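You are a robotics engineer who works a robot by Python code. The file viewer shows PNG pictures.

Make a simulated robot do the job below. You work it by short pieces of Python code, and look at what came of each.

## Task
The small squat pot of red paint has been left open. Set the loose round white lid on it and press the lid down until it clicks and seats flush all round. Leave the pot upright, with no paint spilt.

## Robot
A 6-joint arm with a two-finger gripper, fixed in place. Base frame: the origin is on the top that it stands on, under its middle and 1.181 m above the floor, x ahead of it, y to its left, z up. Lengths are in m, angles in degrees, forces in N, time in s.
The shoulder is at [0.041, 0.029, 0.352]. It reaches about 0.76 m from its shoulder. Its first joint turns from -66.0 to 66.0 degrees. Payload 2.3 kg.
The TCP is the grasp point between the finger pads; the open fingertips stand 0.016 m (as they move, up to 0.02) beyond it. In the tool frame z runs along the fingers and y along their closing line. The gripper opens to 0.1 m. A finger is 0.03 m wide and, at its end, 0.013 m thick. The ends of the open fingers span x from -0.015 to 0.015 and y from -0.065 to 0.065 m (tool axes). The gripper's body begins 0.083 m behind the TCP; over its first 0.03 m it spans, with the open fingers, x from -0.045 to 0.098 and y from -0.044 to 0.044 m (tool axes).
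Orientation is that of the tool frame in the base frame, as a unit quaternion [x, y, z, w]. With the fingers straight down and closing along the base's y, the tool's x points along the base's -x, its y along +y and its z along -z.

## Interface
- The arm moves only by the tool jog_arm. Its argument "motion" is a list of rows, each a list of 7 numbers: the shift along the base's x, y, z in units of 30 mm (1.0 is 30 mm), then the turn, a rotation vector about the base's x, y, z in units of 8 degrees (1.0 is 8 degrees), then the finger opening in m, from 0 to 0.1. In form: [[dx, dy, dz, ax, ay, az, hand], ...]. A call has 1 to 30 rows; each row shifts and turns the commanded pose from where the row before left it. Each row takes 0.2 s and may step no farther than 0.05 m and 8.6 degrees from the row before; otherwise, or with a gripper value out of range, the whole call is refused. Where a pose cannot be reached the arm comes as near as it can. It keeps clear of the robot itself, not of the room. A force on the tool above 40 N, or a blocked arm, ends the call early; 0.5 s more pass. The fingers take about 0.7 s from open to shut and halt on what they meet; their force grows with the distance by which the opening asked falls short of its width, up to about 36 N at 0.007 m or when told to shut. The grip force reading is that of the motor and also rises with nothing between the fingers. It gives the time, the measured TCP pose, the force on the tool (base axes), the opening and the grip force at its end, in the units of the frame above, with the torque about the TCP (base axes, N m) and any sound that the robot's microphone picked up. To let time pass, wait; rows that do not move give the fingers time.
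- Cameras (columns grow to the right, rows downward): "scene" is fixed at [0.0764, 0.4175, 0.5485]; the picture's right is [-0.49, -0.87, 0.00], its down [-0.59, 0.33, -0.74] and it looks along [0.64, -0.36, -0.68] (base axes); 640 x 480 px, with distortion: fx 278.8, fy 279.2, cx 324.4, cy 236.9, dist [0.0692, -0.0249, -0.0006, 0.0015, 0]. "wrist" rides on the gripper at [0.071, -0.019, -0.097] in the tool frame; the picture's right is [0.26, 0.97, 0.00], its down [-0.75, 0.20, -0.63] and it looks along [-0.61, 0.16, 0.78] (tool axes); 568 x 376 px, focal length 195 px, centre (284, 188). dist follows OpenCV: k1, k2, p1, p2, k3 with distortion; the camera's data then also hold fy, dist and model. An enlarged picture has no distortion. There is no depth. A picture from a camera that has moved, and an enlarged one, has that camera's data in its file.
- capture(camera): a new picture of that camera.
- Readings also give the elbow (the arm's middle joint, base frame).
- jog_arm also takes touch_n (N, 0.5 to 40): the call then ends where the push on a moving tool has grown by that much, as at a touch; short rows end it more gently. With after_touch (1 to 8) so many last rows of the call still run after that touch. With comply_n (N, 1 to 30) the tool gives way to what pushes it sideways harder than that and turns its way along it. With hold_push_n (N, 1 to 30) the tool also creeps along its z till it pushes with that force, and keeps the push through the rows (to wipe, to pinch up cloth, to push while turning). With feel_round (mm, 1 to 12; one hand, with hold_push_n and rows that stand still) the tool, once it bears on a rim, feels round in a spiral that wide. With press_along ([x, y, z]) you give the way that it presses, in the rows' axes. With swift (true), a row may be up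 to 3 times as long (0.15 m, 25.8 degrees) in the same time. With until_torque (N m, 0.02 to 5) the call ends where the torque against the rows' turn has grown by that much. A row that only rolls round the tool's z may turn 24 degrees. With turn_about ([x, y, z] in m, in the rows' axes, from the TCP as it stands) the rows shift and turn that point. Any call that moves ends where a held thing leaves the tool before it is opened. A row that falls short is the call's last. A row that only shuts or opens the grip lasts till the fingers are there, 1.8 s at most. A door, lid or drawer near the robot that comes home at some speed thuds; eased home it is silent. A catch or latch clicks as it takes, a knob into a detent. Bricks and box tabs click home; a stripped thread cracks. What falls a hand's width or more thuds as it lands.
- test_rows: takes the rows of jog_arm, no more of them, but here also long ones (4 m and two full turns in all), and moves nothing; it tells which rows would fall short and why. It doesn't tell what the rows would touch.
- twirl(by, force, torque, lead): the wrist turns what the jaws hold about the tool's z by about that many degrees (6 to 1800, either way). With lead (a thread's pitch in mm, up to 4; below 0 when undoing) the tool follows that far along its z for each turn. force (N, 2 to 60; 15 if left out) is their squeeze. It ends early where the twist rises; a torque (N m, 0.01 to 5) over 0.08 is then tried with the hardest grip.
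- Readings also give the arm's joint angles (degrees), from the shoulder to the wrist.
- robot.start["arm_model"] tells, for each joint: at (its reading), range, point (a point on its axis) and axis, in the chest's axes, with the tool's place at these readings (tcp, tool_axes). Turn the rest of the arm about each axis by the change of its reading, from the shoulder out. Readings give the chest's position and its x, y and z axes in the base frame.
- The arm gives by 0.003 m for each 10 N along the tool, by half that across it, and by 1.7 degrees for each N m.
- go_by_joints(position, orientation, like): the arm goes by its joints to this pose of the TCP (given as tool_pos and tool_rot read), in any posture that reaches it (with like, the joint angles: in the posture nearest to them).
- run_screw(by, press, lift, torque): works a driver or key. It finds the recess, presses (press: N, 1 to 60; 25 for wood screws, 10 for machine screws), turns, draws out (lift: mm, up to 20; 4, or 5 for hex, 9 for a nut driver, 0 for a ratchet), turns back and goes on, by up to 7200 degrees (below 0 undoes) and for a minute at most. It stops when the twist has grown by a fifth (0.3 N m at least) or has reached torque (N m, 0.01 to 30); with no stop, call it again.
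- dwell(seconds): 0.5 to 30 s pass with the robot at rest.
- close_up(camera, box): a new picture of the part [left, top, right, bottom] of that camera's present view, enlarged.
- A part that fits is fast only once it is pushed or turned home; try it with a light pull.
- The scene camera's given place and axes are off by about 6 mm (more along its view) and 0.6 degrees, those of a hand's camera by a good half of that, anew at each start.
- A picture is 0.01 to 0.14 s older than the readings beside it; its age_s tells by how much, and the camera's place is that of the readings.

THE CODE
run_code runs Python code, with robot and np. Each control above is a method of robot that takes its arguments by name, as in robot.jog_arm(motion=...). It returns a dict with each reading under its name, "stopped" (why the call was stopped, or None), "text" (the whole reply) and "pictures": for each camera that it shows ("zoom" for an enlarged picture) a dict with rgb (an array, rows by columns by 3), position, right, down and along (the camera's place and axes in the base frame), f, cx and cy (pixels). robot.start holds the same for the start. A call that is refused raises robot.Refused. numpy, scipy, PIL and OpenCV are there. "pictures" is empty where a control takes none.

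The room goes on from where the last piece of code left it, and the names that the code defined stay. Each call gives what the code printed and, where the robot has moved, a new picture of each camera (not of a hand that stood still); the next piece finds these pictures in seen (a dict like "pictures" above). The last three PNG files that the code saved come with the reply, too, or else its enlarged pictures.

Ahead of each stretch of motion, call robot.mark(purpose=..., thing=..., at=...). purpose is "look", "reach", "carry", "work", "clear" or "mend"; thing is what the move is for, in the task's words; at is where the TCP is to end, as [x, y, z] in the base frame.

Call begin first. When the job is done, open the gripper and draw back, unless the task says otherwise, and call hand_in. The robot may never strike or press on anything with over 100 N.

Request:
begin()

```text
The code runs in /workdir/runs/start0.
t: 0.0
tool_pos: [0.3505, 0.2526, 0.2419]
tool_rot: [0.0, 1.0, 0.001, 0.001]
wrist_force: [-0.1, -0.5, 0.6]
torque: [0.03, 0.0, -0.01]
width: 0.0999
grip_force: 0.0
joint angles: [-35.8, 31.6, 0.0, 98.5, 0.0, 49.9, 35.8]
elbow: [0.1846, 0.1305, 0.588]
chest position: [0.0001, -0.0001, 0.3527]
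chest axes: [[1.0, 0.0, 0.0], [0.0, 1.0, 0.0], [0.0, 0.0, 1.0]]
at 0 s; pictures: scene, wrist
```

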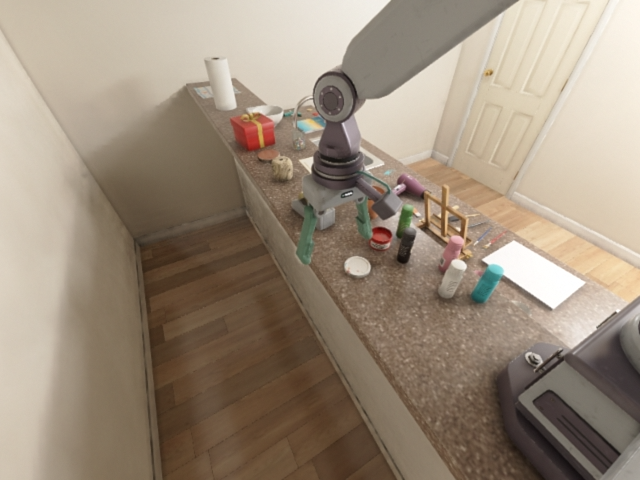

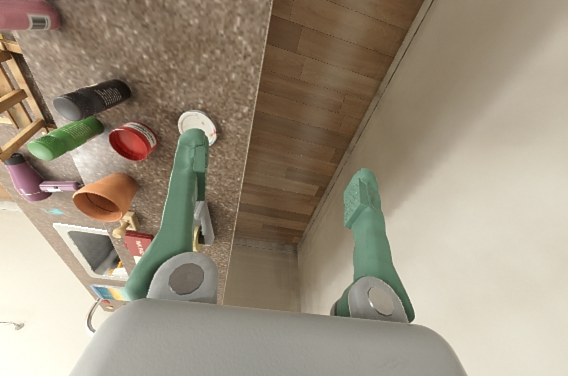

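```python
import json
s=robot.start
print({k:v for k,v in s.items() if k not in('pictures',)})
for c,p in s['pictures'].items():
    print(c,{k:v for k,v in p.items() if k!='rgb'})
z1=robot.close_up(camera='scene',box=[330,205,436,285])
z2=robot.close_up(camera='wrist',box=[95,85,235,178])
for z in(z1,z2):
    print(z['text'])
    print({k:(v if k!='rgb' else v.shape) for k,v in z['pictures']['zoom'].items()})
```

```text
{'stopped': None, 'text': 't: 0.0\ntool_pos: [0.3505, 0.2526, 0.2419]\ntool_rot: [0.0, 1.0, 0.001, 0.001]\nwrist_force: [-0.1, -0.5, 0.6]\ntorque: [0.03, 0.0, -0.01]\nwidth: 0.0999\ngrip_force: 0.0\njoint angles: [-35.8, 31.6, 0.0, 98.5, 0.0, 49.9, 35.8]\nelbow: [0.1846, 0.1305, 0.588]\nchest position: [0.0001, -0.0001, 0.3527]\nchest axes: [[1.0, 0.0, 0.0], [0.0, 1.0, 0.0], [0.0, 0.0, 1.0]]', 't': 0.0, 'tool_pos': [0.3505, 0.2526, 0.2419], 'tool_rot': [0.0, 1.0, 0.001, 0.001], 'wrist_force': [-0.1, -0.5, 0.6], 'torque': [0.03, 0.0, -0.01], 'width': 0.0999, 'grip_force': 0.0, 'joint angles': [-35.8, 31.6, 0.0, 98.5, 0.0, 49.9, 35.8], 'elbow': [0.1846, 0.1305, 0.588], 'chest position': [0.0001, -0.0001, 0.3527], 'chest axes': [[1.0, 0.0, 0.0], [0.0, 1.0, 0.0], [0.0, 0.0, 1.0]], 'arm_model': {'at': [-35.75, 31.65, 0.0, 98.45, 0.0, 49.9, 35.75], 'range': [[-64.0, 64.0], [-84.0, 118.0], [0.0, 0.0], [2.0, 147.0], [-164.0, 164.0], [-115.0, 115.0], [-172.0, 172.0]], 'point': [[0.0, 0.0, -0.112], [0.0406, 0.0292, 0.0], [0.0785, 0.0565, 0.0759], [0.185, 0.1332, 0.2392], [0.2469, 0.1778, 0.209], [0.3495, 0.2516, 0.1026], [0.3495, 0.2516, 0.0396]], 'axis': [[0.0, 0.0, -1.0], [-0.5843, 0.8116, 0.0], [0.0, 0.0, 0.0], [-0.5843, 0.8116, 0.0], [0.6208, 0.4469, -0.6441], [-0.5843, 0.8115, 0.0], [0.0001, 0.0, -1.0]], 'slides': [False, False, False, False, False, False,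 False], 'tcp': [0.3496, 0.2516, -0.1104], 'tool_axes': [[-1.0, 0.0, -0.0001], [0.0, 1.0, 0.0], [0.0001, 0.0, -1.0]]}}
scene {'position': array([0.0764, 0.4175, 0.5485]), 'right': array([-0.4861, -0.8739,  0.    ]), 'down': array([-0.5922,  0.3294, -0.7353]), 'along': array([ 0.6426, -0.3575, -0.6777]), 'f': 278.8, 'cx': 324.4, 'cy': 236.9, 'fy': 279.2, 'dist': array([ 0.0692, -0.0249, -0.0006,  0.0015,  0.    ]), 'model': 'radial', 'age_s': 0.033}
wrist {'position': array([0.278 , 0.2329, 0.3396]), 'right': array([-0.2575,  0.9663,  0.0014]), 'down': array([0.7509, 0.1991, 0.6297]), 'along': array([ 0.6082,  0.1632, -0.7769]), 'f': 195.4, 'cx': 284.0, 'cy': 188.0, 'age_s': 0.028}
6.02 times; it has an f, cx and cy of its own
{'position': array([0.0764, 0.4175, 0.5485]), 'right': array([-0.4861, -0.8739,  0.    ]), 'down': array([-0.5922,  0.3294, -0.7353]), 'along': array([ 0.6426, -0.3575, -0.6777]), 'f': 1678.1, 'cx': -28.7, 'cy': 191.4, 'age_s': 0.033, 'rgb': (480, 640, 3)}
4.04 times; it has an f, cx and cy of its own
{'position': array([0.278 , 0.2329, 0.3396]), 'right': array([-0.2575,  0.9663,  0.0014]), 'down': array([0.7509, 0.1991, 0.6297]), 'along': array([ 0.6082,  0.1632, -0.7769]), 'f': 789.9, 'cx': 765.1, 'cy': 416.4, 'age_s': 0.028, 'rgb': (376, 568, 3)}
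at 0 s; pictures: 002_zoom.png, 003_zoom.png
```

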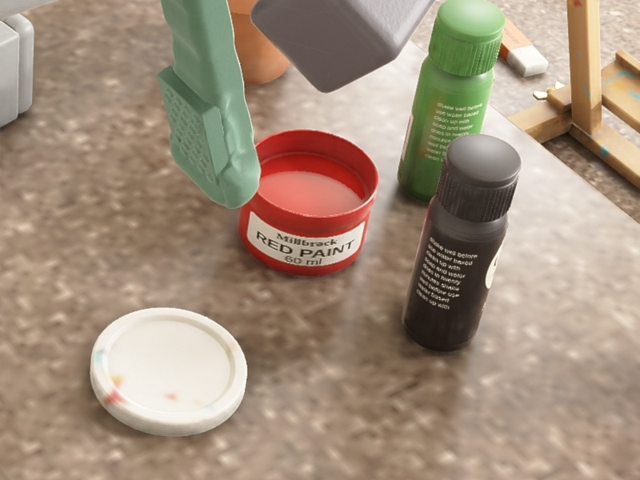

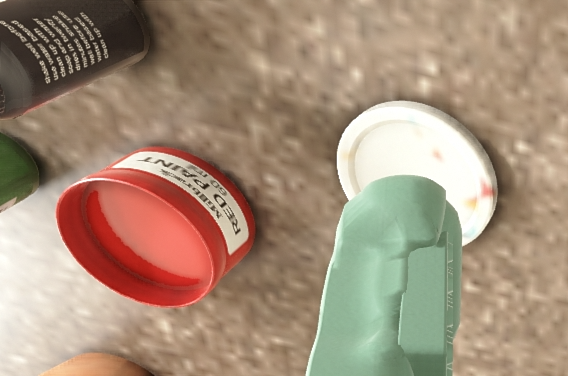

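```python
from PIL import Image, ImageDraw
import cv2
from scipy.spatial.transform import Rotation as Rot
from scipy.optimize import least_squares
def ray(p,u,v):
    d=p['right']*(u-p['cx'])/p['f']+p['down']*(v-p['cy'])/p.get('fy',p['f'])+p['along']
    return d/np.linalg.norm(d)
def onz(p,u,v,z):
    d=ray(p,u,v);return p['position']+d*(z-p['position'][2])/d[2]
def proj(p,X):
    X=np.atleast_2d(X)-p['position'];zz=X@p['along']
    return np.stack([p['cx']+p['f']*(X@p['right'])/zz,p['cy']+p['f']*(X@p['down'])/zz],1)
def tri(obs):
    A=np.zeros((3,3));b=np.zeros(3)
    for p,u,v in obs:
        d=ray(p,u,v);M=np.eye(3)-np.outer(d,d);A+=M;b+=M@p['position']
    X=np.linalg.solve(A,b)
    return X,[np.linalg.norm(np.cross(X-p['position'],ray(p,u,v))) for p,u,v in obs]
S0=z1['pictures']['zoom'];W0=z2['pictures']['zoom']
print('pot top',tri([(S0,312,173),(W0,135,243)]))
print('lid top',tri([(S0,168,364),(W0,414,178)]))
a=robot.close_up(camera='scene',box=[337,252,377,282])['pictures']['zoom']
b=robot.close_up(camera='scene',box=[360,223,400,253])['pictures']['zoom']
c=robot.close_up(camera='wrist',box=[162,103,234,151])['pictures']['zoom']
d=robot.close_up(camera='wrist',box=[97,117,169,165])['pictures']['zoom']
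SL0,SP0,WL0,WP0=a,b,c,d
Image.fromarray(np.hstack([a['rgb'],b['rgb']])).save('s.png')
Image.fromarray(np.hstack([c['rgb'],d['rgb']])).save('w.png')
```

```text
pot top (array([0.44121216, 0.06477428, 0.10668906]), [np.float64(0.003045108979664279), np.float64(0.0030451089796643253)])
lid top (array([0.42877485, 0.13259013, 0.04385008]), [np.float64(0.0009784502992330594), np.float64(0.0009784502992332327)])
at 0 s; pictures: s.png, w.png
```

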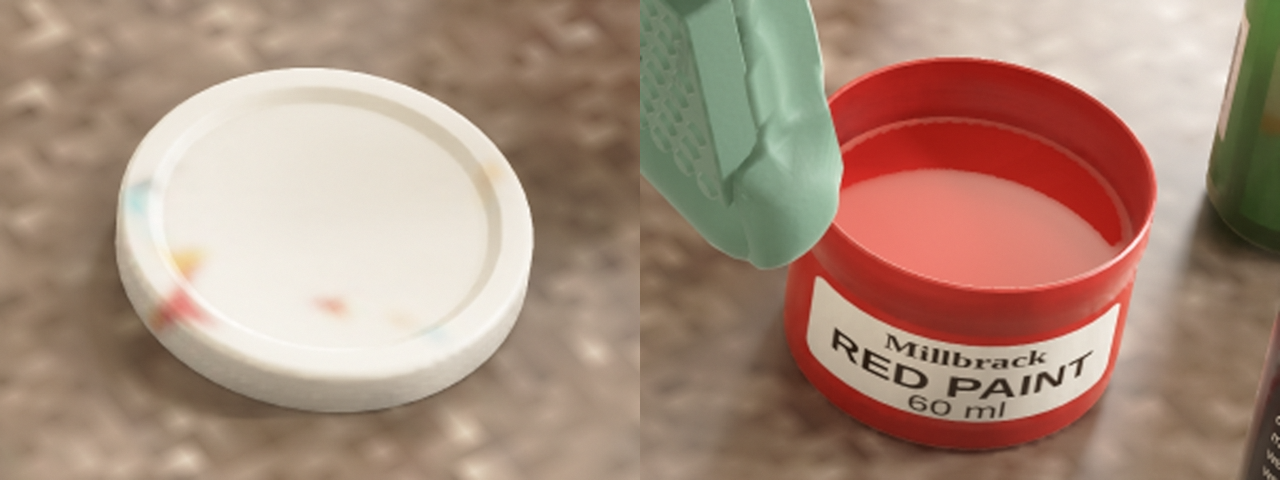

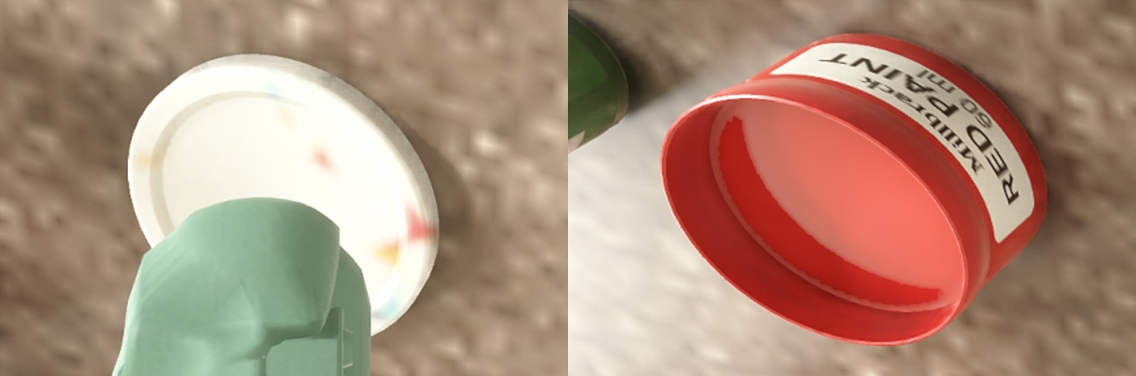

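```python
def fitc(P):
    P=np.array(P)[:,:2];A=np.c_[2*P,np.ones(len(P))];s=np.linalg.lstsq(A,(P**2).sum(1),rcond=None)[0]
    r=np.sqrt(s[2]+s[0]**2+s[1]**2);return s[:2].round(4),round(r,4),round(np.std(np.linalg.norm(P-s[:2],axis=1)),5)
lidS=[(310,68),(220,83),(150,132),(121,205),(150,290),(240,355),(350,377),(450,355),(520,285),(532,215),(500,145),(420,88)]
lidSb=[(350,412),(250,395),(170,345),(450,388),(510,330)]
lidW=[(129,160),(150,103),(200,72),(250,68),(330,92),(400,160),(427,230),(410,300),(145,235)]
for z in(0,0.008,0.02,0.04):
    print(z,'S',fitc([onz(SL0,u,v,z) for u,v in lidS]),'Sb',fitc([onz(SL0,u,v,z) for u,v in lidSb]),'W',fitc([onz(WL0,u,v,z) for u,v in lidW]))
potS=[(320,57),(250,66),(200,92),(420,78),(490,125),(517,190),(495,250),(440,283),(370,293),(290,280),(220,245)]
potSb=[(330,450),(250,437),(180,395),(410,433),(460,395)]
potW=[(94,160),(115,115),(180,95),(260,112),(340,165),(390,230),(400,285),(375,330),(310,346),(220,320),(140,260),(105,205)]
for z in(0,0.03,0.04,0.05):
    print(z,'S',fitc([onz(SP0,u,v,z) for u,v in potS]),'Sb',fitc([onz(SP0,u,v,z) for u,v in potSb]),'W',fitc([onz(WP0,u,v,z) for u,v in potW]))
print('black base',onz(S0,440,322,0),'green base',onz(S0,432,180,0))
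for z in (0.08,0.09,0.1): print('black top',onz(S0,484,158,z),'green top',onz(S0,470,17,z))
e=robot.close_up(camera='scene',box=[280,160,520,340])
```

```text
0 S (array([0.4584, 0.1065]), np.float64(0.0335), np.float64(0.00021)) Sb (array([0.4514, 0.1116]), np.float64(0.032), np.float64(8e-05)) W (array([0.4544, 0.1189]), np.float64(0.0331), np.float64(0.00014))
0.008 S (array([0.4529, 0.111 ]), np.float64(0.033), np.float64(0.00021)) Sb (array([0.4459, 0.116 ]), np.float64(0.0315), np.float64(8e-05)) W (array([0.4502, 0.1216]), np.float64(0.0323), np.float64(0.00014))
0.02 S (array([0.4445, 0.1178]), np.float64(0.0323), np.float64(0.00021)) Sb (array([0.4377, 0.1227]), np.float64(0.0308), np.float64(8e-05)) W (array([0.444 , 0.1256]), np.float64(0.0311), np.float64(0.00013))
0.04 S (array([0.4306, 0.1291]), np.float64(0.0311), np.float64(0.0002)) Sb (array([0.424 , 0.1339]), np.float64(0.0297), np.float64(7e-05)) W (array([0.4336, 0.1323]), np.float64(0.0292), np.float64(0.00012))
0 S (array([ 0.5276, -0.0243]), np.float64(0.0321), np.float64(0.00024)) Sb (array([0.4965, 0.0074]), np.float64(0.0288), np.float64(0.00015)) W (array([ 0.5201, -0.0075]), np.float64(0.0332), np.float64(0.00018))
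0.03 S (array([ 5.029e-01, -1.000e-04]), np.float64(0.0303), np.float64(0.00022)) Sb (array([0.4735, 0.0299]), np.float64(0.0272), np.float64(0.00015)) W (array([0.4987, 0.0137]), np.float64(0.0303), np.float64(0.00016))
0.04 S (array([0.4947, 0.0079]), np.float64(0.0298), np.float64(0.00022)) Sb (array([0.4659, 0.0373]), np.float64(0.0267), np.float64(0.00014)) W (array([0.4916, 0.0208]), np.float64(0.0293), np.float64(0.00015))
0.05 S (array([0.4864, 0.016 ]), np.float64(0.0292), np.float64(0.00022)) Sb (array([0.4582, 0.0448]), np.float64(0.0262), np.float64(0.00014)) W (array([0.4845, 0.0279]), np.float64(0.0283), np.float64(0.00015))
black base [ 0.42026726 -0.01234951  0.        ] green base [ 0.49482151 -0.07143802  0.        ]
black top [ 0.43383228 -0.02838189  0.08      ] green top [ 0.5124892  -0.09008144  0.08      ]
black top [ 0.42620299 -0.01886466  0.09      ] green top [ 0.503181   -0.07924725  0.09      ]
black top [ 0.4185737  -0.00934744  0.1       ] green top [ 0.4938728  -0.06841307  0.1       ]
at 0 s; pictures: 008_zoom.png
```

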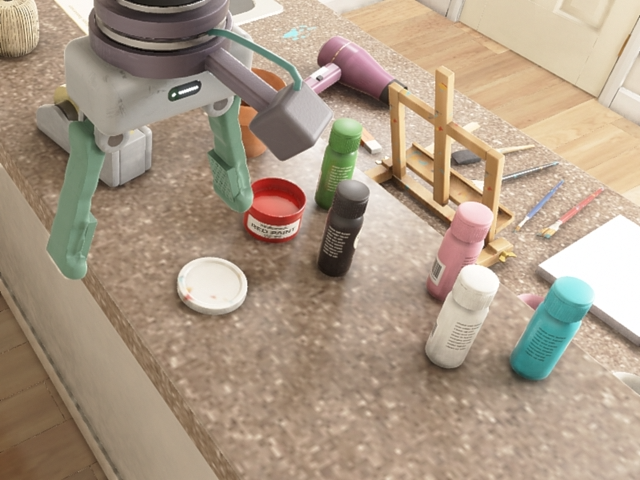

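```python
E=e['pictures']['zoom']
print('tape',onz(E,112,187,0),onz(E,152,168,0),onz(E,40,135,0))
print('terra base near',onz(E,255,156,0))
w=robot.close_up(camera='wrist',box=[10,60,250,250])['pictures']['zoom']
Image.fromarray(w['rgb']).resize((1136,752),Image.LANCZOS).save('w.png')
f=robot.close_up(camera='scene',box=[275,170,415,275])['pictures']['zoom']
Image.fromarray(f['rgb']).resize((1280,960),Image.LANCZOS).save('s.png')
W00=robot.start['pictures']['wrist']
for z in (0.06,0.07,0.08):
    print(z,fitc([onz(W00,u,v,z) for u,v in [(73,198),(82,192),(100,195),(117,207),(121,216),(108,221),(88,215)]]))
print([onz(W00,u,v,0) for u,v in [(115,173),(130,177),(137,188)]])
```

```text
tape [0.62888561 0.12521515 0.        ] [0.63558621 0.06976521 0.        ] [0.75405946 0.15571687 0.        ]
terra base near [ 0.59615684 -0.04580566  0.        ]
0.06 (array([ 0.6406, -0.0555]), np.float64(0.0405), np.float64(0.00076))
0.07 (array([ 0.6277, -0.0452]), np.float64(0.0391), np.float64(0.00074))
0.08 (array([ 0.6147, -0.0349]), np.float64(0.0376), np.float64(0.00071))
[array([ 0.5957461, -0.0497389,  0.       ]), array([ 0.59898821, -0.02158549,  0.        ]), array([ 0.62806135, -0.013194  ,  0.        ])]
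at 0 s; pictures: w.png, s.png
```

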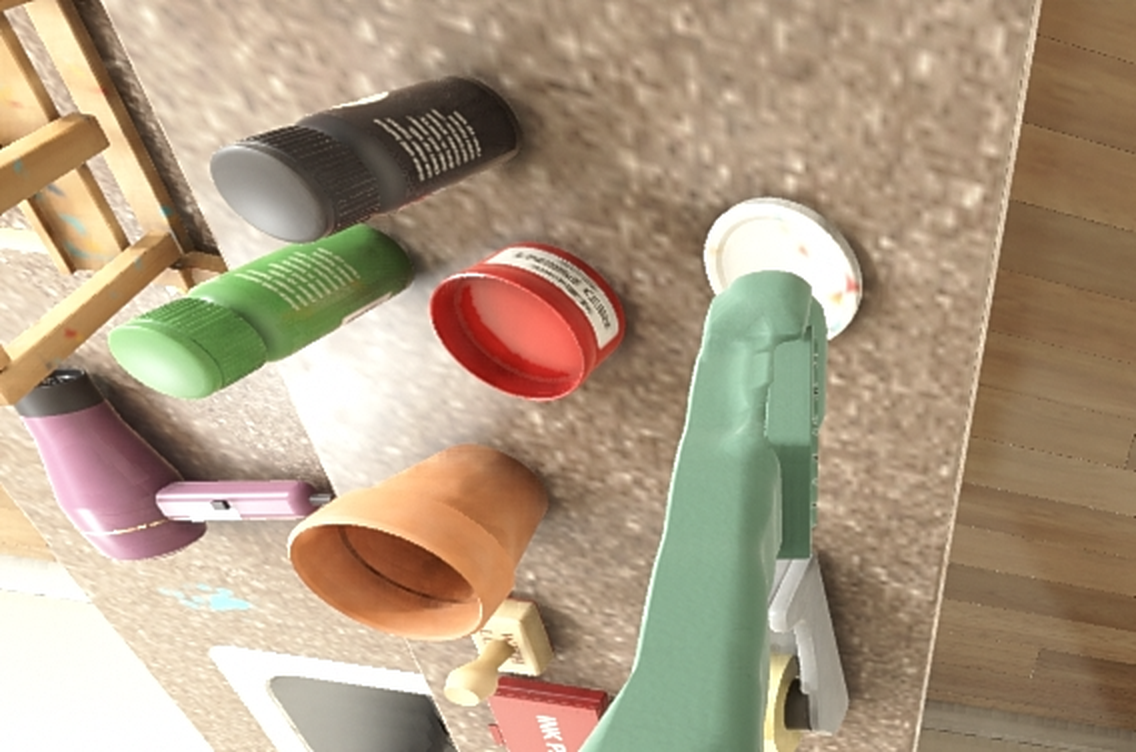

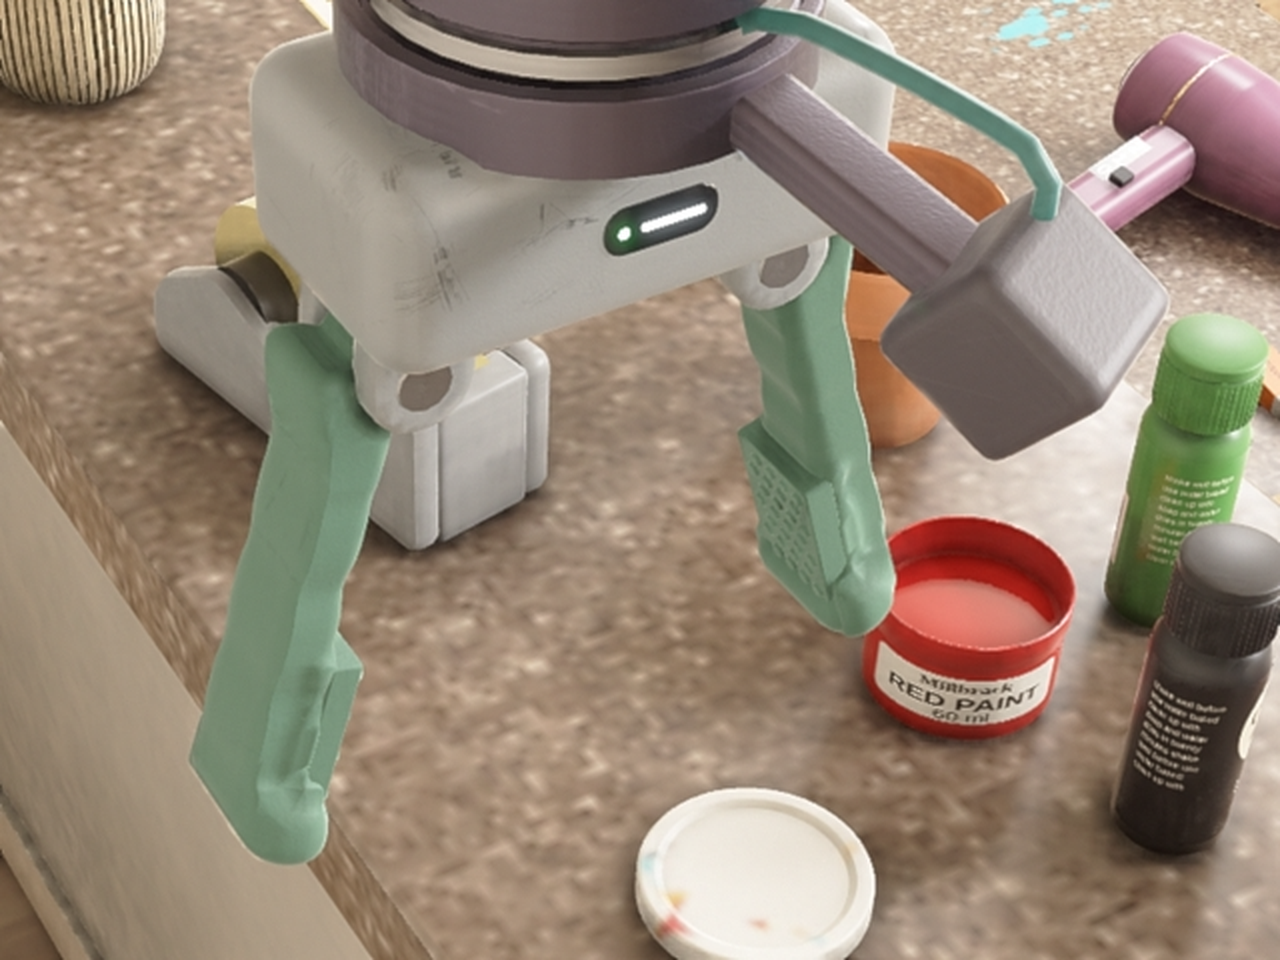

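```python
R0=Rot.from_quat([0,1,0,0])
def Ryaw(y): return Rot.from_euler('z',y,degrees=True)*R0
st=robot.start
def rows_to(p,R,w,n,w0=None,p0=None):
    p0=np.array(st['tool_pos']) if p0 is None else np.array(p0)
    rv=np.zeros(3) if R is None else (R*Rot.from_quat(st['tool_rot']).inv()).as_rotvec(degrees=True)
    t=np.linspace(0,1,n+1);s=(1-np.cos(np.pi*t))/2;ds=np.diff(s)
    w0=w if w0 is None else w0
    return [[*map(float,(np.array(p)-p0)*k/0.03),*map(float,rv*k/8),float(w0+(w-w0)*q)] for k,q in zip(ds,s[1:])]
def jog(rows,**k):
    global st
    st=robot.jog_arm(motion=rows,**k);print(st['text']);print('stopped:',st['stopped']);return st
RY=Ryaw(46)
rows=rows_to([0.451,0.119,0.075],RY,0.088,11,w0=0.1)
print(robot.test_rows(motion=rows)['text'])
robot.mark(purpose='reach',thing='white lid',at=[0.451,0.119,0.075])
jog(rows)
```

```text
every row is in reach
t: 2.6
tool_pos: [0.4494, 0.119, 0.0765]
tool_rot: [-0.392, 0.92, -0.002, -0.001]
wrist_force: [-0.3, -0.7, 0.3]
torque: [0.0, -0.02, 0.03]
width: 0.0901
grip_force: 0.1
joint angles: [-14.8, 58.9, 0.0, 90.2, -0.5, 30.9, -30.9]
elbow: [0.3049, 0.0808, 0.4821]
joints allow a turn about the tool's z of: [200.0, -140.0]
chest position: [0.0001, -0.0001, 0.3527]
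chest axes: [[1.0, 0.0, 0.0], [0.0, 1.0, 0.0], [0.0, 0.0, 1.0]]
stopped: None
at 3 s; pictures: scene, wrist
```

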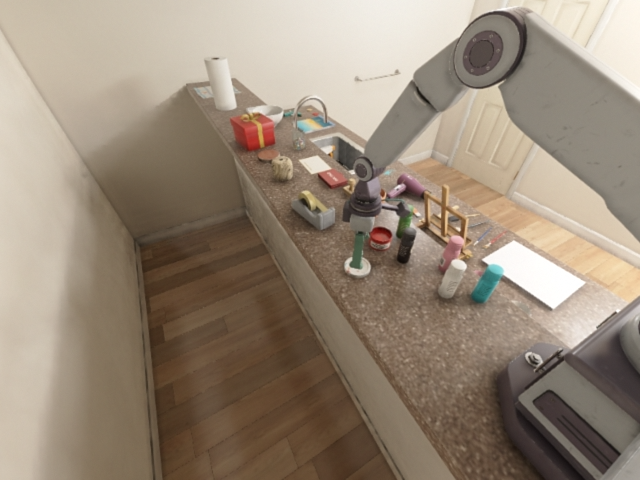

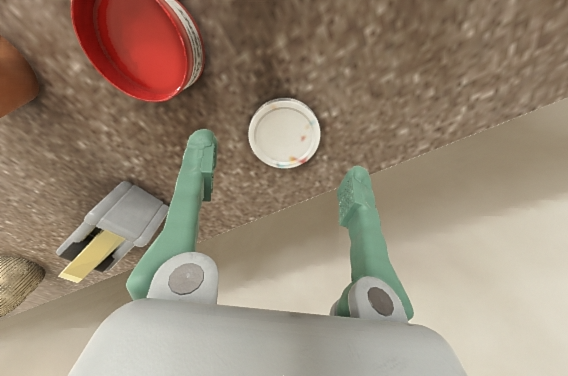

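```python
def cu(cam,box): return robot.close_up(camera=cam,box=box)['pictures']['zoom']
st1=st
W1=seen['wrist']
WL1=cu('wrist',[222,92,347,175]);WP1=cu('wrist',[55,0,221,110]);WF1=cu('wrist',[160,90,400,249])
SF1=cu('scene',[315,205,421,285])
print({k:v for k,v in W1.items() if k!='rgb'})
Image.fromarray(np.vstack([WL1['rgb'],WP1['rgb']])).resize((1136,1504),Image.LANCZOS).save('w.png')
Image.fromarray(WF1['rgb']).resize((1136,752),Image.LANCZOS).save('f.png')
Image.fromarray(SF1['rgb']).resize((1280,960),Image.LANCZOS).save('s.png')
```

```text
{'position': array([0.4132, 0.0534, 0.1737]), 'right': array([-0.8759,  0.4825, -0.004 ]), 'down': array([0.3733, 0.6829, 0.6279]), 'along': array([ 0.3056,  0.5485, -0.7783]), 'f': 195.4, 'cx': 284.0, 'cy': 188.0, 'age_s': 0.025}
at 3 s; pictures: w.png, f.png, s.png
```

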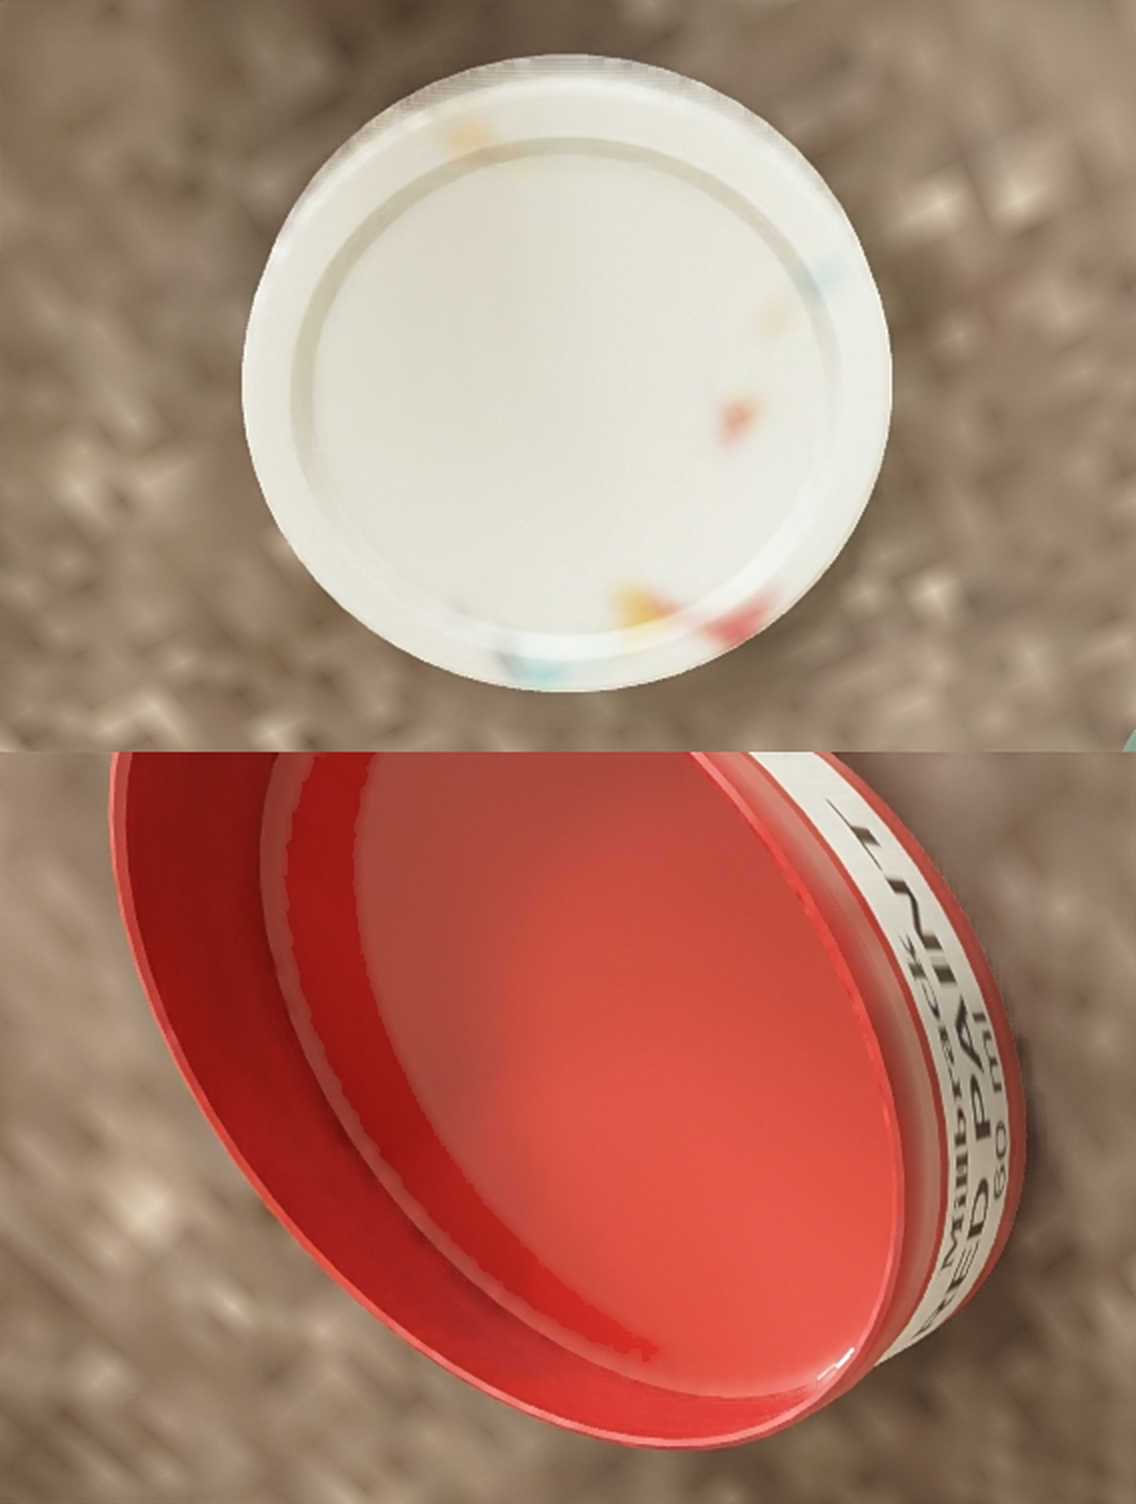

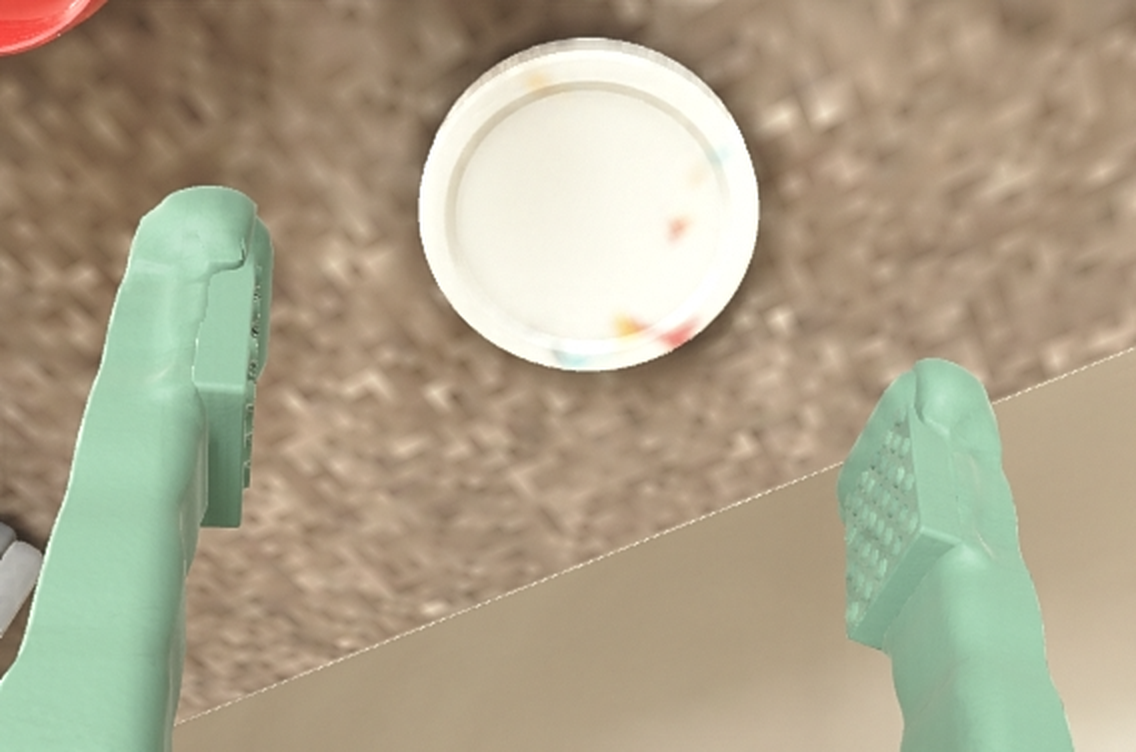

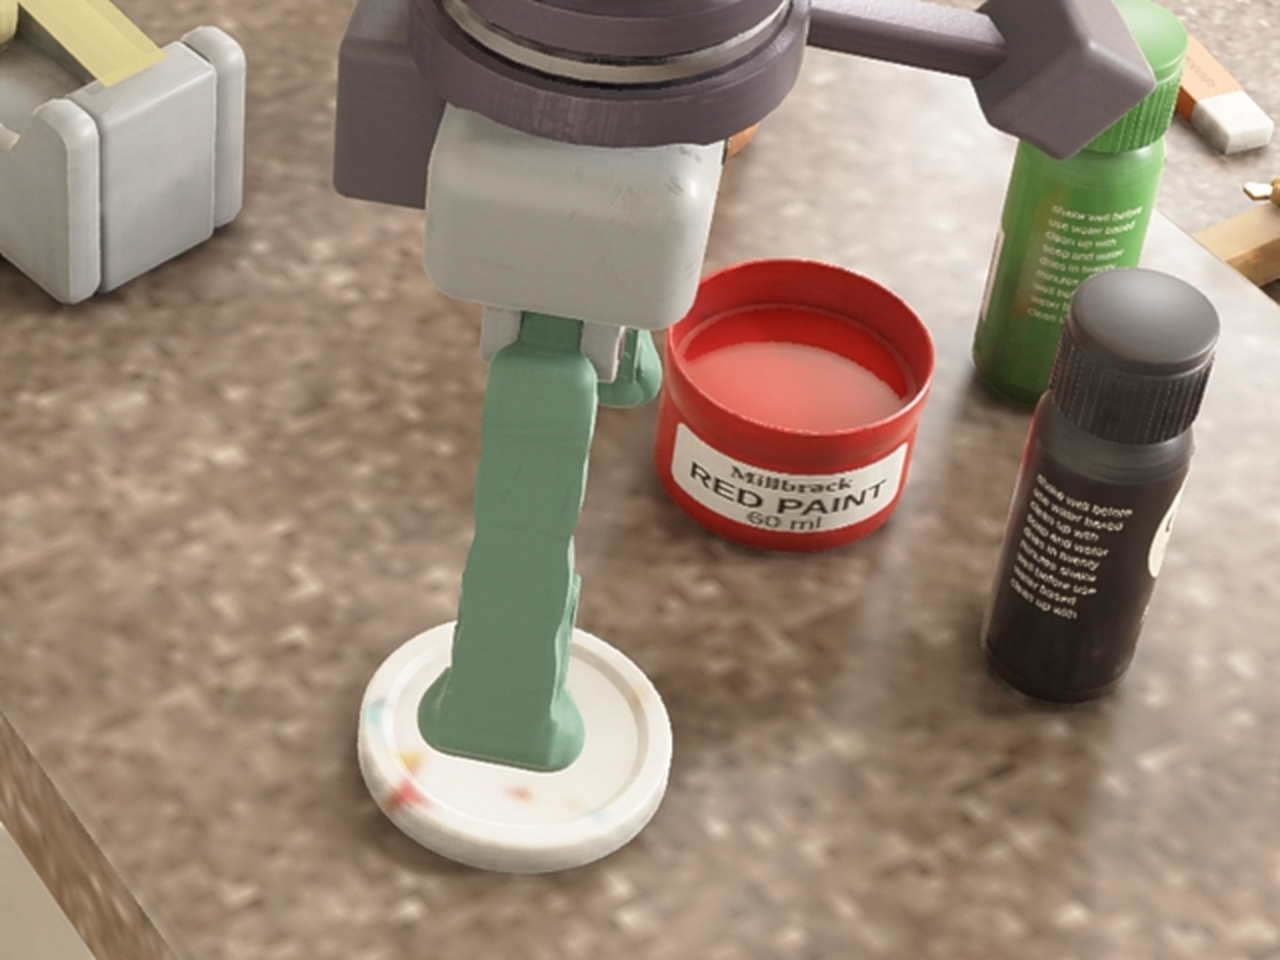

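```python
from scipy.ndimage import map_coordinates, gaussian_filter
def redness(im):
    im=im.astype(float);return (im[...,0]-im[...,1])/(im[...,0]+im[...,1]+10)
def white(im): return im.astype(float).min(2)
def outline(F,thr,seed):
    m=(gaussian_filter(F,0.7)>thr).astype(np.uint8)
    n,l=cv2.connectedComponents(m);m=(l==l[seed[1],seed[0]]).astype(np.uint8)
    c=max(cv2.findContours(m,cv2.RETR_EXTERNAL,cv2.CHAIN_APPROX_NONE)[0],key=len)[:,0,:].astype(float)
    cen=c.mean(0);d=c-cen;d/=np.linalg.norm(d,axis=1)[:,None]
    return c+0.5*d
SP1=cu('scene',[360,223,400,253])
O={}
O['SL0']=outline(white(SL0['rgb']),165,(330,220))
O['WL0']=outline(white(WL0['rgb']),175,(260,150))
O['WL1']=outline(white(WL1['rgb']),140,(284,190))
O['SP1']=outline(redness(SP1['rgb']),0.24,(330,140))
O['WP0']=outline(redness(WP0['rgb']),0.24,(200,260))
O['WP1']=outline(redness(WP1['rgb']),0.24,(200,200))
def show(items,fn,sc=1):
    ims=[]
    for p,pts in items:
        im=Image.fromarray(p['rgb']).resize((p['rgb'].shape[1]*sc,p['rgb'].shape[0]*sc),Image.LANCZOS);d=ImageDraw.Draw(im)
        for u,v in pts: 
            u=(u+.5)*sc;v=(v+.5)*sc;d.rectangle([u-.6,v-.6,u+.6,v+.6],fill=(0,80,255))
        ims.append(im)
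    Wd=max(i.width for i in ims);H=max(i.height for i in ims);nc=min(3,len(ims)) if sc==1 else 1
    out=Image.new('RGB',(Wd*nc,H*((len(ims)+nc-1)//nc)))
    for k,i in enumerate(ims): out.paste(i,((k%nc)*Wd,(k//nc)*H))
    out.save(fn)
show([(globals()[k],O[k][::4]) for k in O],'o.png')
for z in(0.006,0.008,0.01):
    print(z,fitc([onz(WL1,u,v,z) for u,v in O['WL1'] if v>150]),fitc([onz(WL1,u,v,0) for u,v in O['WL1'] if v<90]))
for z in(0.03,0.035,0.04):
    print(z,fitc([onz(WP1,u,v,z) for u,v in O['WP1'] if v>3 and u<400]+[onz(WP1,u/2,(v-752)/2,z) for u,v in[(718,760),(800,872),(870,1020),(904,1200)]]),fitc([onz(WP0,u,v,z) for u,v in potW]))
print('red spot',tri([(WL0,322,157),(WL1,368,208)]))
```

```text
0.006 (array([0.4507, 0.1203]), np.float64(0.0326), np.float64(0.00058)) (array([0.4502, 0.1202]), np.float64(0.0325), np.float64(0.00011))
0.008 (array([0.4502, 0.1195]), np.float64(0.0322), np.float64(0.00057)) (array([0.4502, 0.1202]), np.float64(0.0325), np.float64(0.00011))
0.01 (array([0.4498, 0.1187]), np.float64(0.0318), np.float64(0.00057)) (array([0.4502, 0.1202]), np.float64(0.0325), np.float64(0.00011))
0.03 (array([0.4957, 0.0165]), np.float64(0.0319), np.float64(0.00042)) (array([0.4987, 0.0137]), np.float64(0.0303), np.float64(0.00016))
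0.035 (array([0.4928, 0.0178]), np.float64(0.0308), np.float64(0.00041)) (array([0.4952, 0.0172]), np.float64(0.0298), np.float64(0.00016))
0.04 (array([0.49  , 0.0191]), np.float64(0.0297), np.float64(0.00039)) (array([0.4916, 0.0208]), np.float64(0.0293), np.float64(0.00015))
red spot (array([0.43591536, 0.12938289, 0.00423498]), [np.float64(0.00028757343001435947), np.float64(0.00028757343001431285)])
at 3 s; pictures: o.png
```

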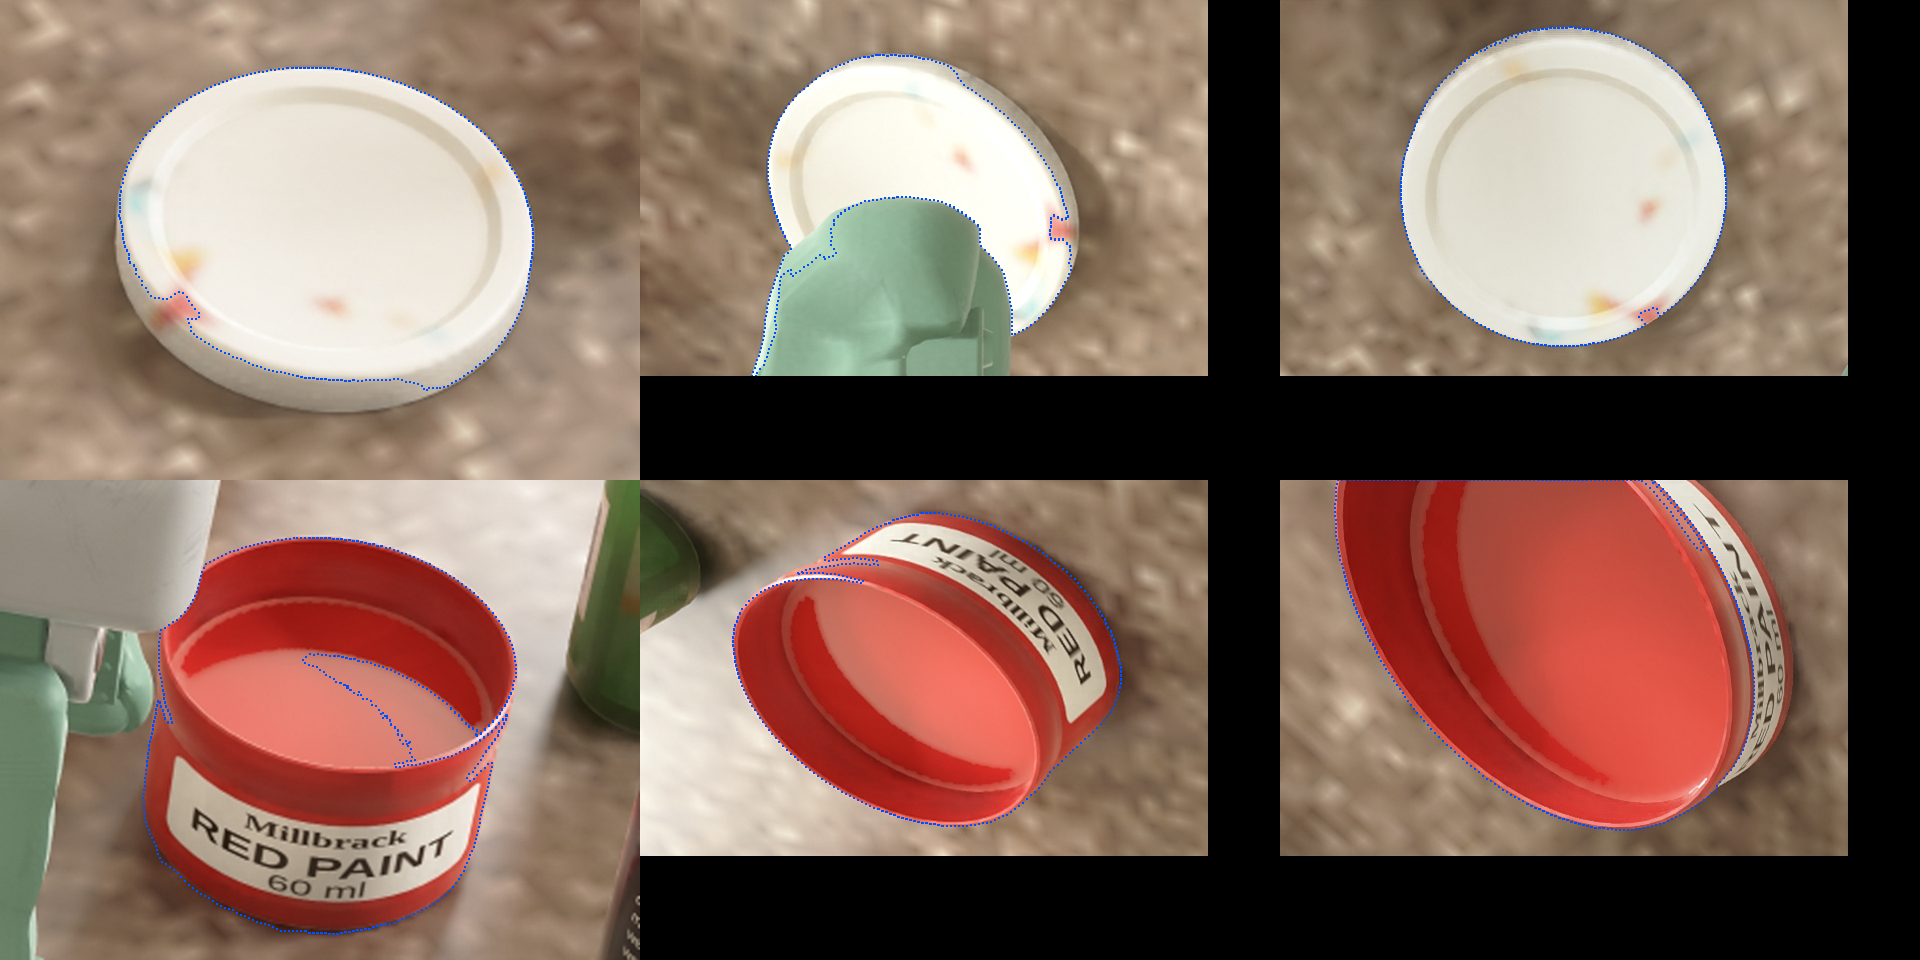

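```python
FA=cu('wrist',[160,150,254,212]);FB=cu('wrist',[305,172,399,234])
def grid(p,sc=2,step=50):
    im=Image.fromarray(p['rgb']).resize((p['rgb'].shape[1]*sc,p['rgb'].shape[0]*sc),Image.LANCZOS);return im
grid(FA).save('a.png');grid(FB).save('b.png')
FC=cu('wrist',[130,190,420,376]);grid(FC).save('c.png')
```

```text
at 3 s; pictures: a.png, b.png, c.png
```

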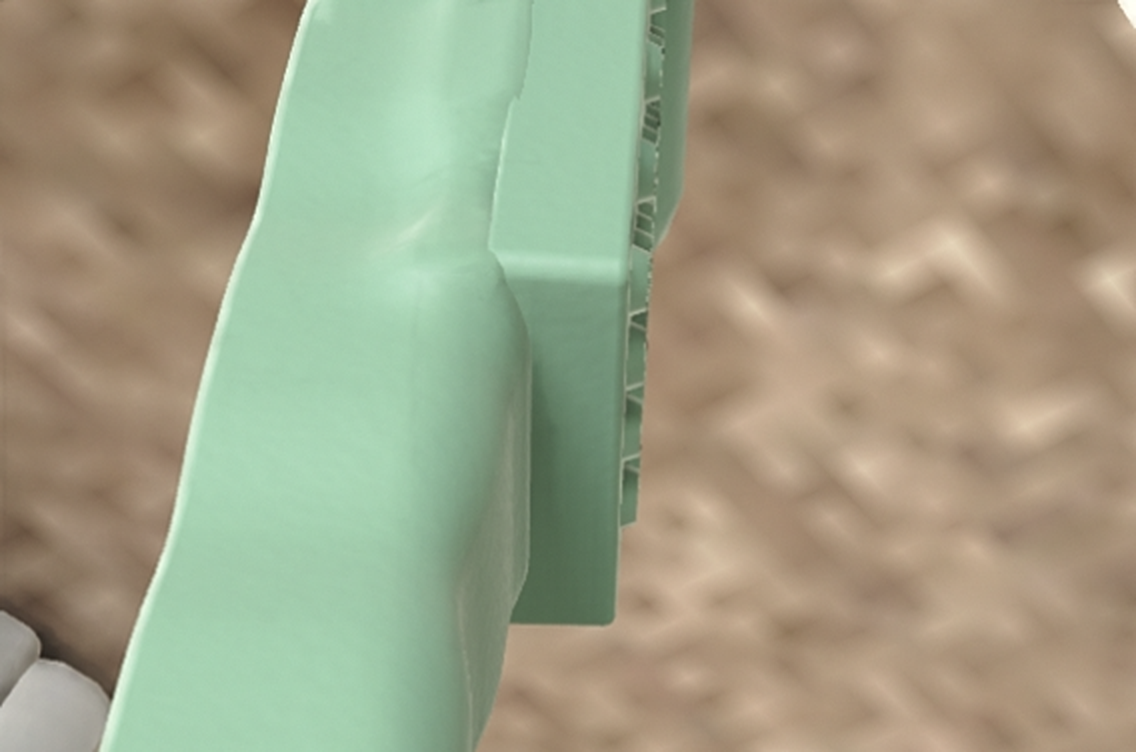

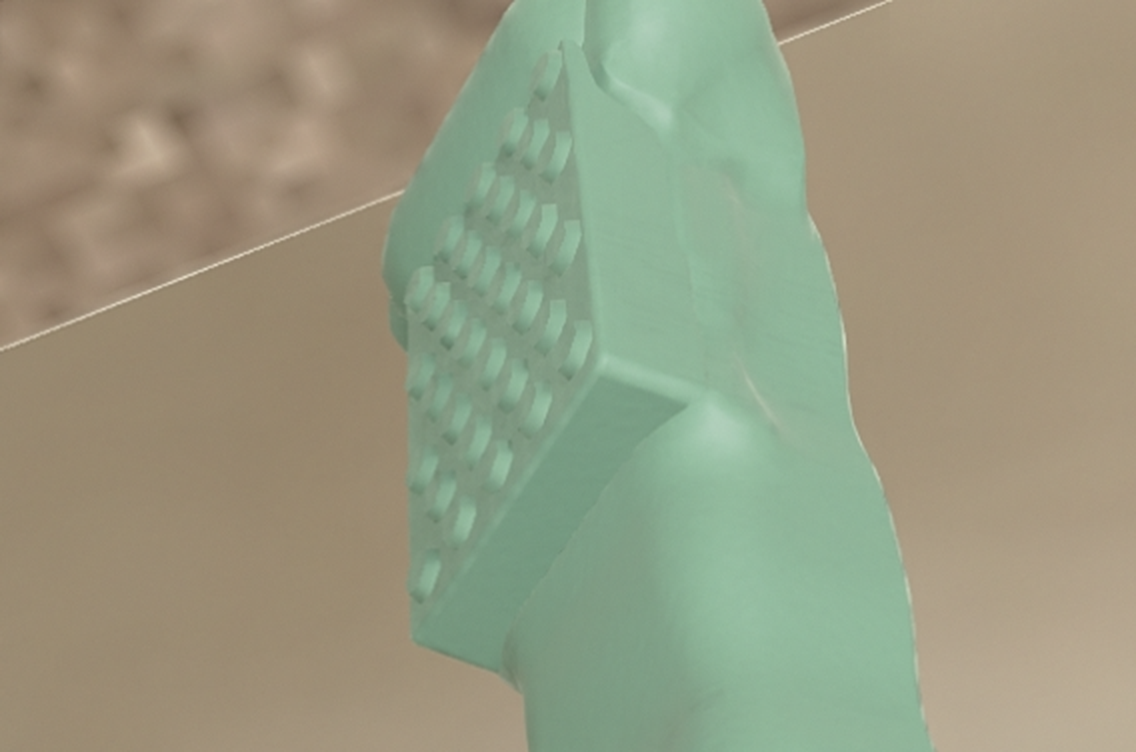

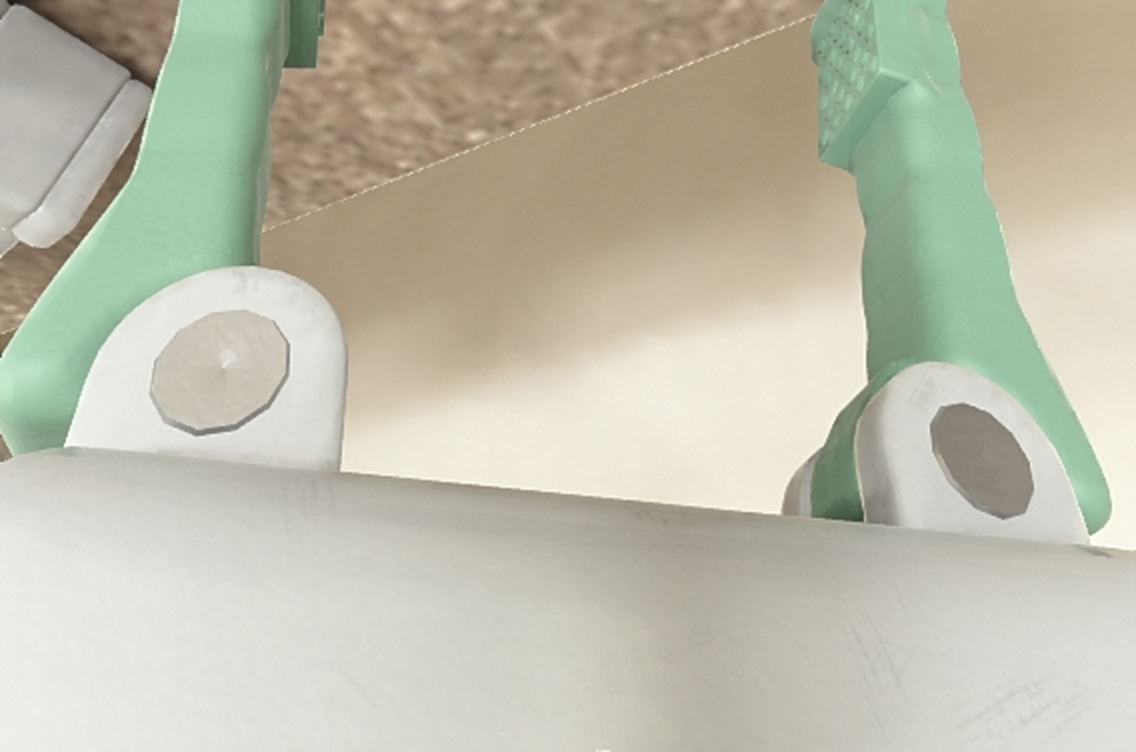

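```python
def corr(p,e):
    M=np.stack([p['right'],p['down'],p['along']],1)
    M2=M@Rot.from_rotvec(e[3:]).as_matrix()
    q=dict(p);q['position']=p['position']+M@e[:3];q['right'],q['down'],q['along']=M2.T;return q
def onzv(p,P,z):
    P=np.asarray(P,float);d=np.outer((P[:,0]-p['cx'])/p['f'],p['right'])+np.outer((P[:,1]-p['cy'])/p['f'],p['down'])+p['along']
    return p['position']+d*((z-p['position'][2])/d[:,2])[:,None]
def sel(k,fn,n=14):
    P=np.array([q for q in O[k] if fn(*q)]);return P[np.linspace(0,len(P)-1,n).astype(int)]
# circles: (picture, cam, circle name, points, sigma m)
OBS=[(SL0,'s','lt',sel('SL0',lambda u,v:v<190),3e-4),(SL0,'s','lb',lidSb,4e-4),
(WL0,'w','lt',np.vstack([sel('WL0',lambda u,v:u<145 and 130<v<235,6),sel('WL0',lambda u,v:u>378 and v>295,6)]),3e-4),
(WL0,'w','lb',[(255,54),(320,70),(380,113),(425,175),(439,225)],4e-4),
(WL1,'w','lt',sel('WL1',lambda u,v:v>190 and not(350<u<395 and v>290),20),2e-4),(WL1,'w','lb',sel('WL1',lambda u,v:v<80),2e-4),
(SP1,'s','pt',np.vstack([sel('SP1',lambda u,v:u>210 and v<150),[(440,284),(370,294),(290,281),(220,247),(165,160)]]),3e-4),
(WP0,'w','pt',np.vstack([sel('WP0',lambda u,v:u<380 and v>150),[(260,111),(340,164),(391,230),(401,285)]]),3e-4),
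(WP1,'w','pt',np.vstack([sel('WP1',lambda u,v:v>5 and u<400 and (u<200 or v>300)),[(360,4),(401,60),(435,134),(452,224)]]),2e-4),
(SP0,'s','pb',potSb,5e-4),(WP0,'w','pb',sel('WP0',lambda u,v:u>300 and v<190,8),5e-4),(WP1,'w','pb',[(425,12),(475,75),(508,150),(510,225)],5e-4)]
def toolpts(stt,P): return np.array(stt['tool_pos'])+Rot.from_quat(stt['tool_rot']).apply(P)
def res(x):
    ew,es=x[:6],x[6:12];lx,ly,lrt,lrb,lh,px,py,pr,ph,prb=x[12:22];a,b,c,a2,b2,c2=x[22:28]
    C={'lt':(lx,ly,lh,lrt),'lb':(lx,ly,0,lrb),'pt':(px,py,ph,pr),'pb':(px,py,0.002,prb)}
    r=[ew[:3]/0.0025,ew[3:]/np.radians(.25),es[:3]/0.005,es[3:]/np.radians(.45),[(lrb-lrt-0.0003)/0.0003,(prb-pr)/0.001]]
    for p,cam,k,P,sg in OBS:
        q=corr(p,ew if cam=='w' else es);cx,cy,z,rr=C[k]
        X=onzv(q,P,z);r.append((np.hypot(X[:,0]-cx,X[:,1]-cy)-rr)/sg/2)
    for p,X,uv in[(FA,(a,-b,c),(627,268)),(FA,(-a,-b,c),(614,625)),(FB,(a,b,c),(602,362)),(FB,(-a,b,c),(413,642)),(FC,(a2,-b2,c2),(224,366)),(FC,(a2,b2,c2),(979,457))]:
        r.append((proj(corr(p,ew),toolpts(st1,X))[0]-np.array(uv)/2)/(p['f']*0.002))
    return np.concatenate(r)
x0=np.r_[np.zeros(12),.45,.12,.032,.032,.008,.493,.018,.03,.037,.03,.011,.042,-.015,.013,.035,-.07]
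sol=least_squares(res,x0,x_scale=0.001,loss='soft_l1')
sd=np.sqrt(np.diag(np.linalg.inv(sol.jac.T@sol.jac)))
np.set_printoptions(suppress=True,precision=4,linewidth=150)
print(sol.cost,len(sol.fun))
for n,sl in[('ew',slice(0,6)),('es',slice(6,12)),('lid',slice(12,17)),('pot',slice(17,22)),('fing',slice(22,28))]: print(n,sol.x[sl],sd[sl])
ew,es=sol.x[:6],sol.x[6:12]
# pad's lower corner (right finger, near side) and the fingertip in the tool frame
def ontoolx(p,stt,u,v,xv):
    R=Rot.from_quat(stt['tool_rot']).inv();o=R.apply(p['position']-np.array(stt['tool_pos']));d=R.apply(ray(p,u,v));return o+d*(xv-o[0])/d[0]
print('pad low',ontoolx(corr(FB,ew),st1,563/2,42/2,sol.x[22]))
```

```text
11.83063271621114 168
ew [ 0.0013  0.0024 -0.0017  0.0046 -0.0029  0.0034] [0.0003 0.0013 0.0017 0.0026 0.0022 0.0018]
es [-0.0082  0.0025 -0.0003 -0.0042  0.0022 -0.0006] [0.0044 0.0037 0.0034 0.0052 0.0061 0.004 ]
lid [0.4499 0.1212 0.0327 0.0327 0.008 ] [0.0005 0.0011 0.0002 0.0003 0.0008]
pot [0.4918 0.0186 0.0297 0.0392 0.0287] [0.0007 0.0016 0.0002 0.0009 0.0007]
fing [ 0.0103  0.039  -0.0194  0.0121  0.031  -0.0723] [0.0003 0.0009 0.0015 0.0008 0.0007 0.0008]
pad low [0.0103 0.0451 0.0084]
at 3 s; pictures: none, as the robot has not moved
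```

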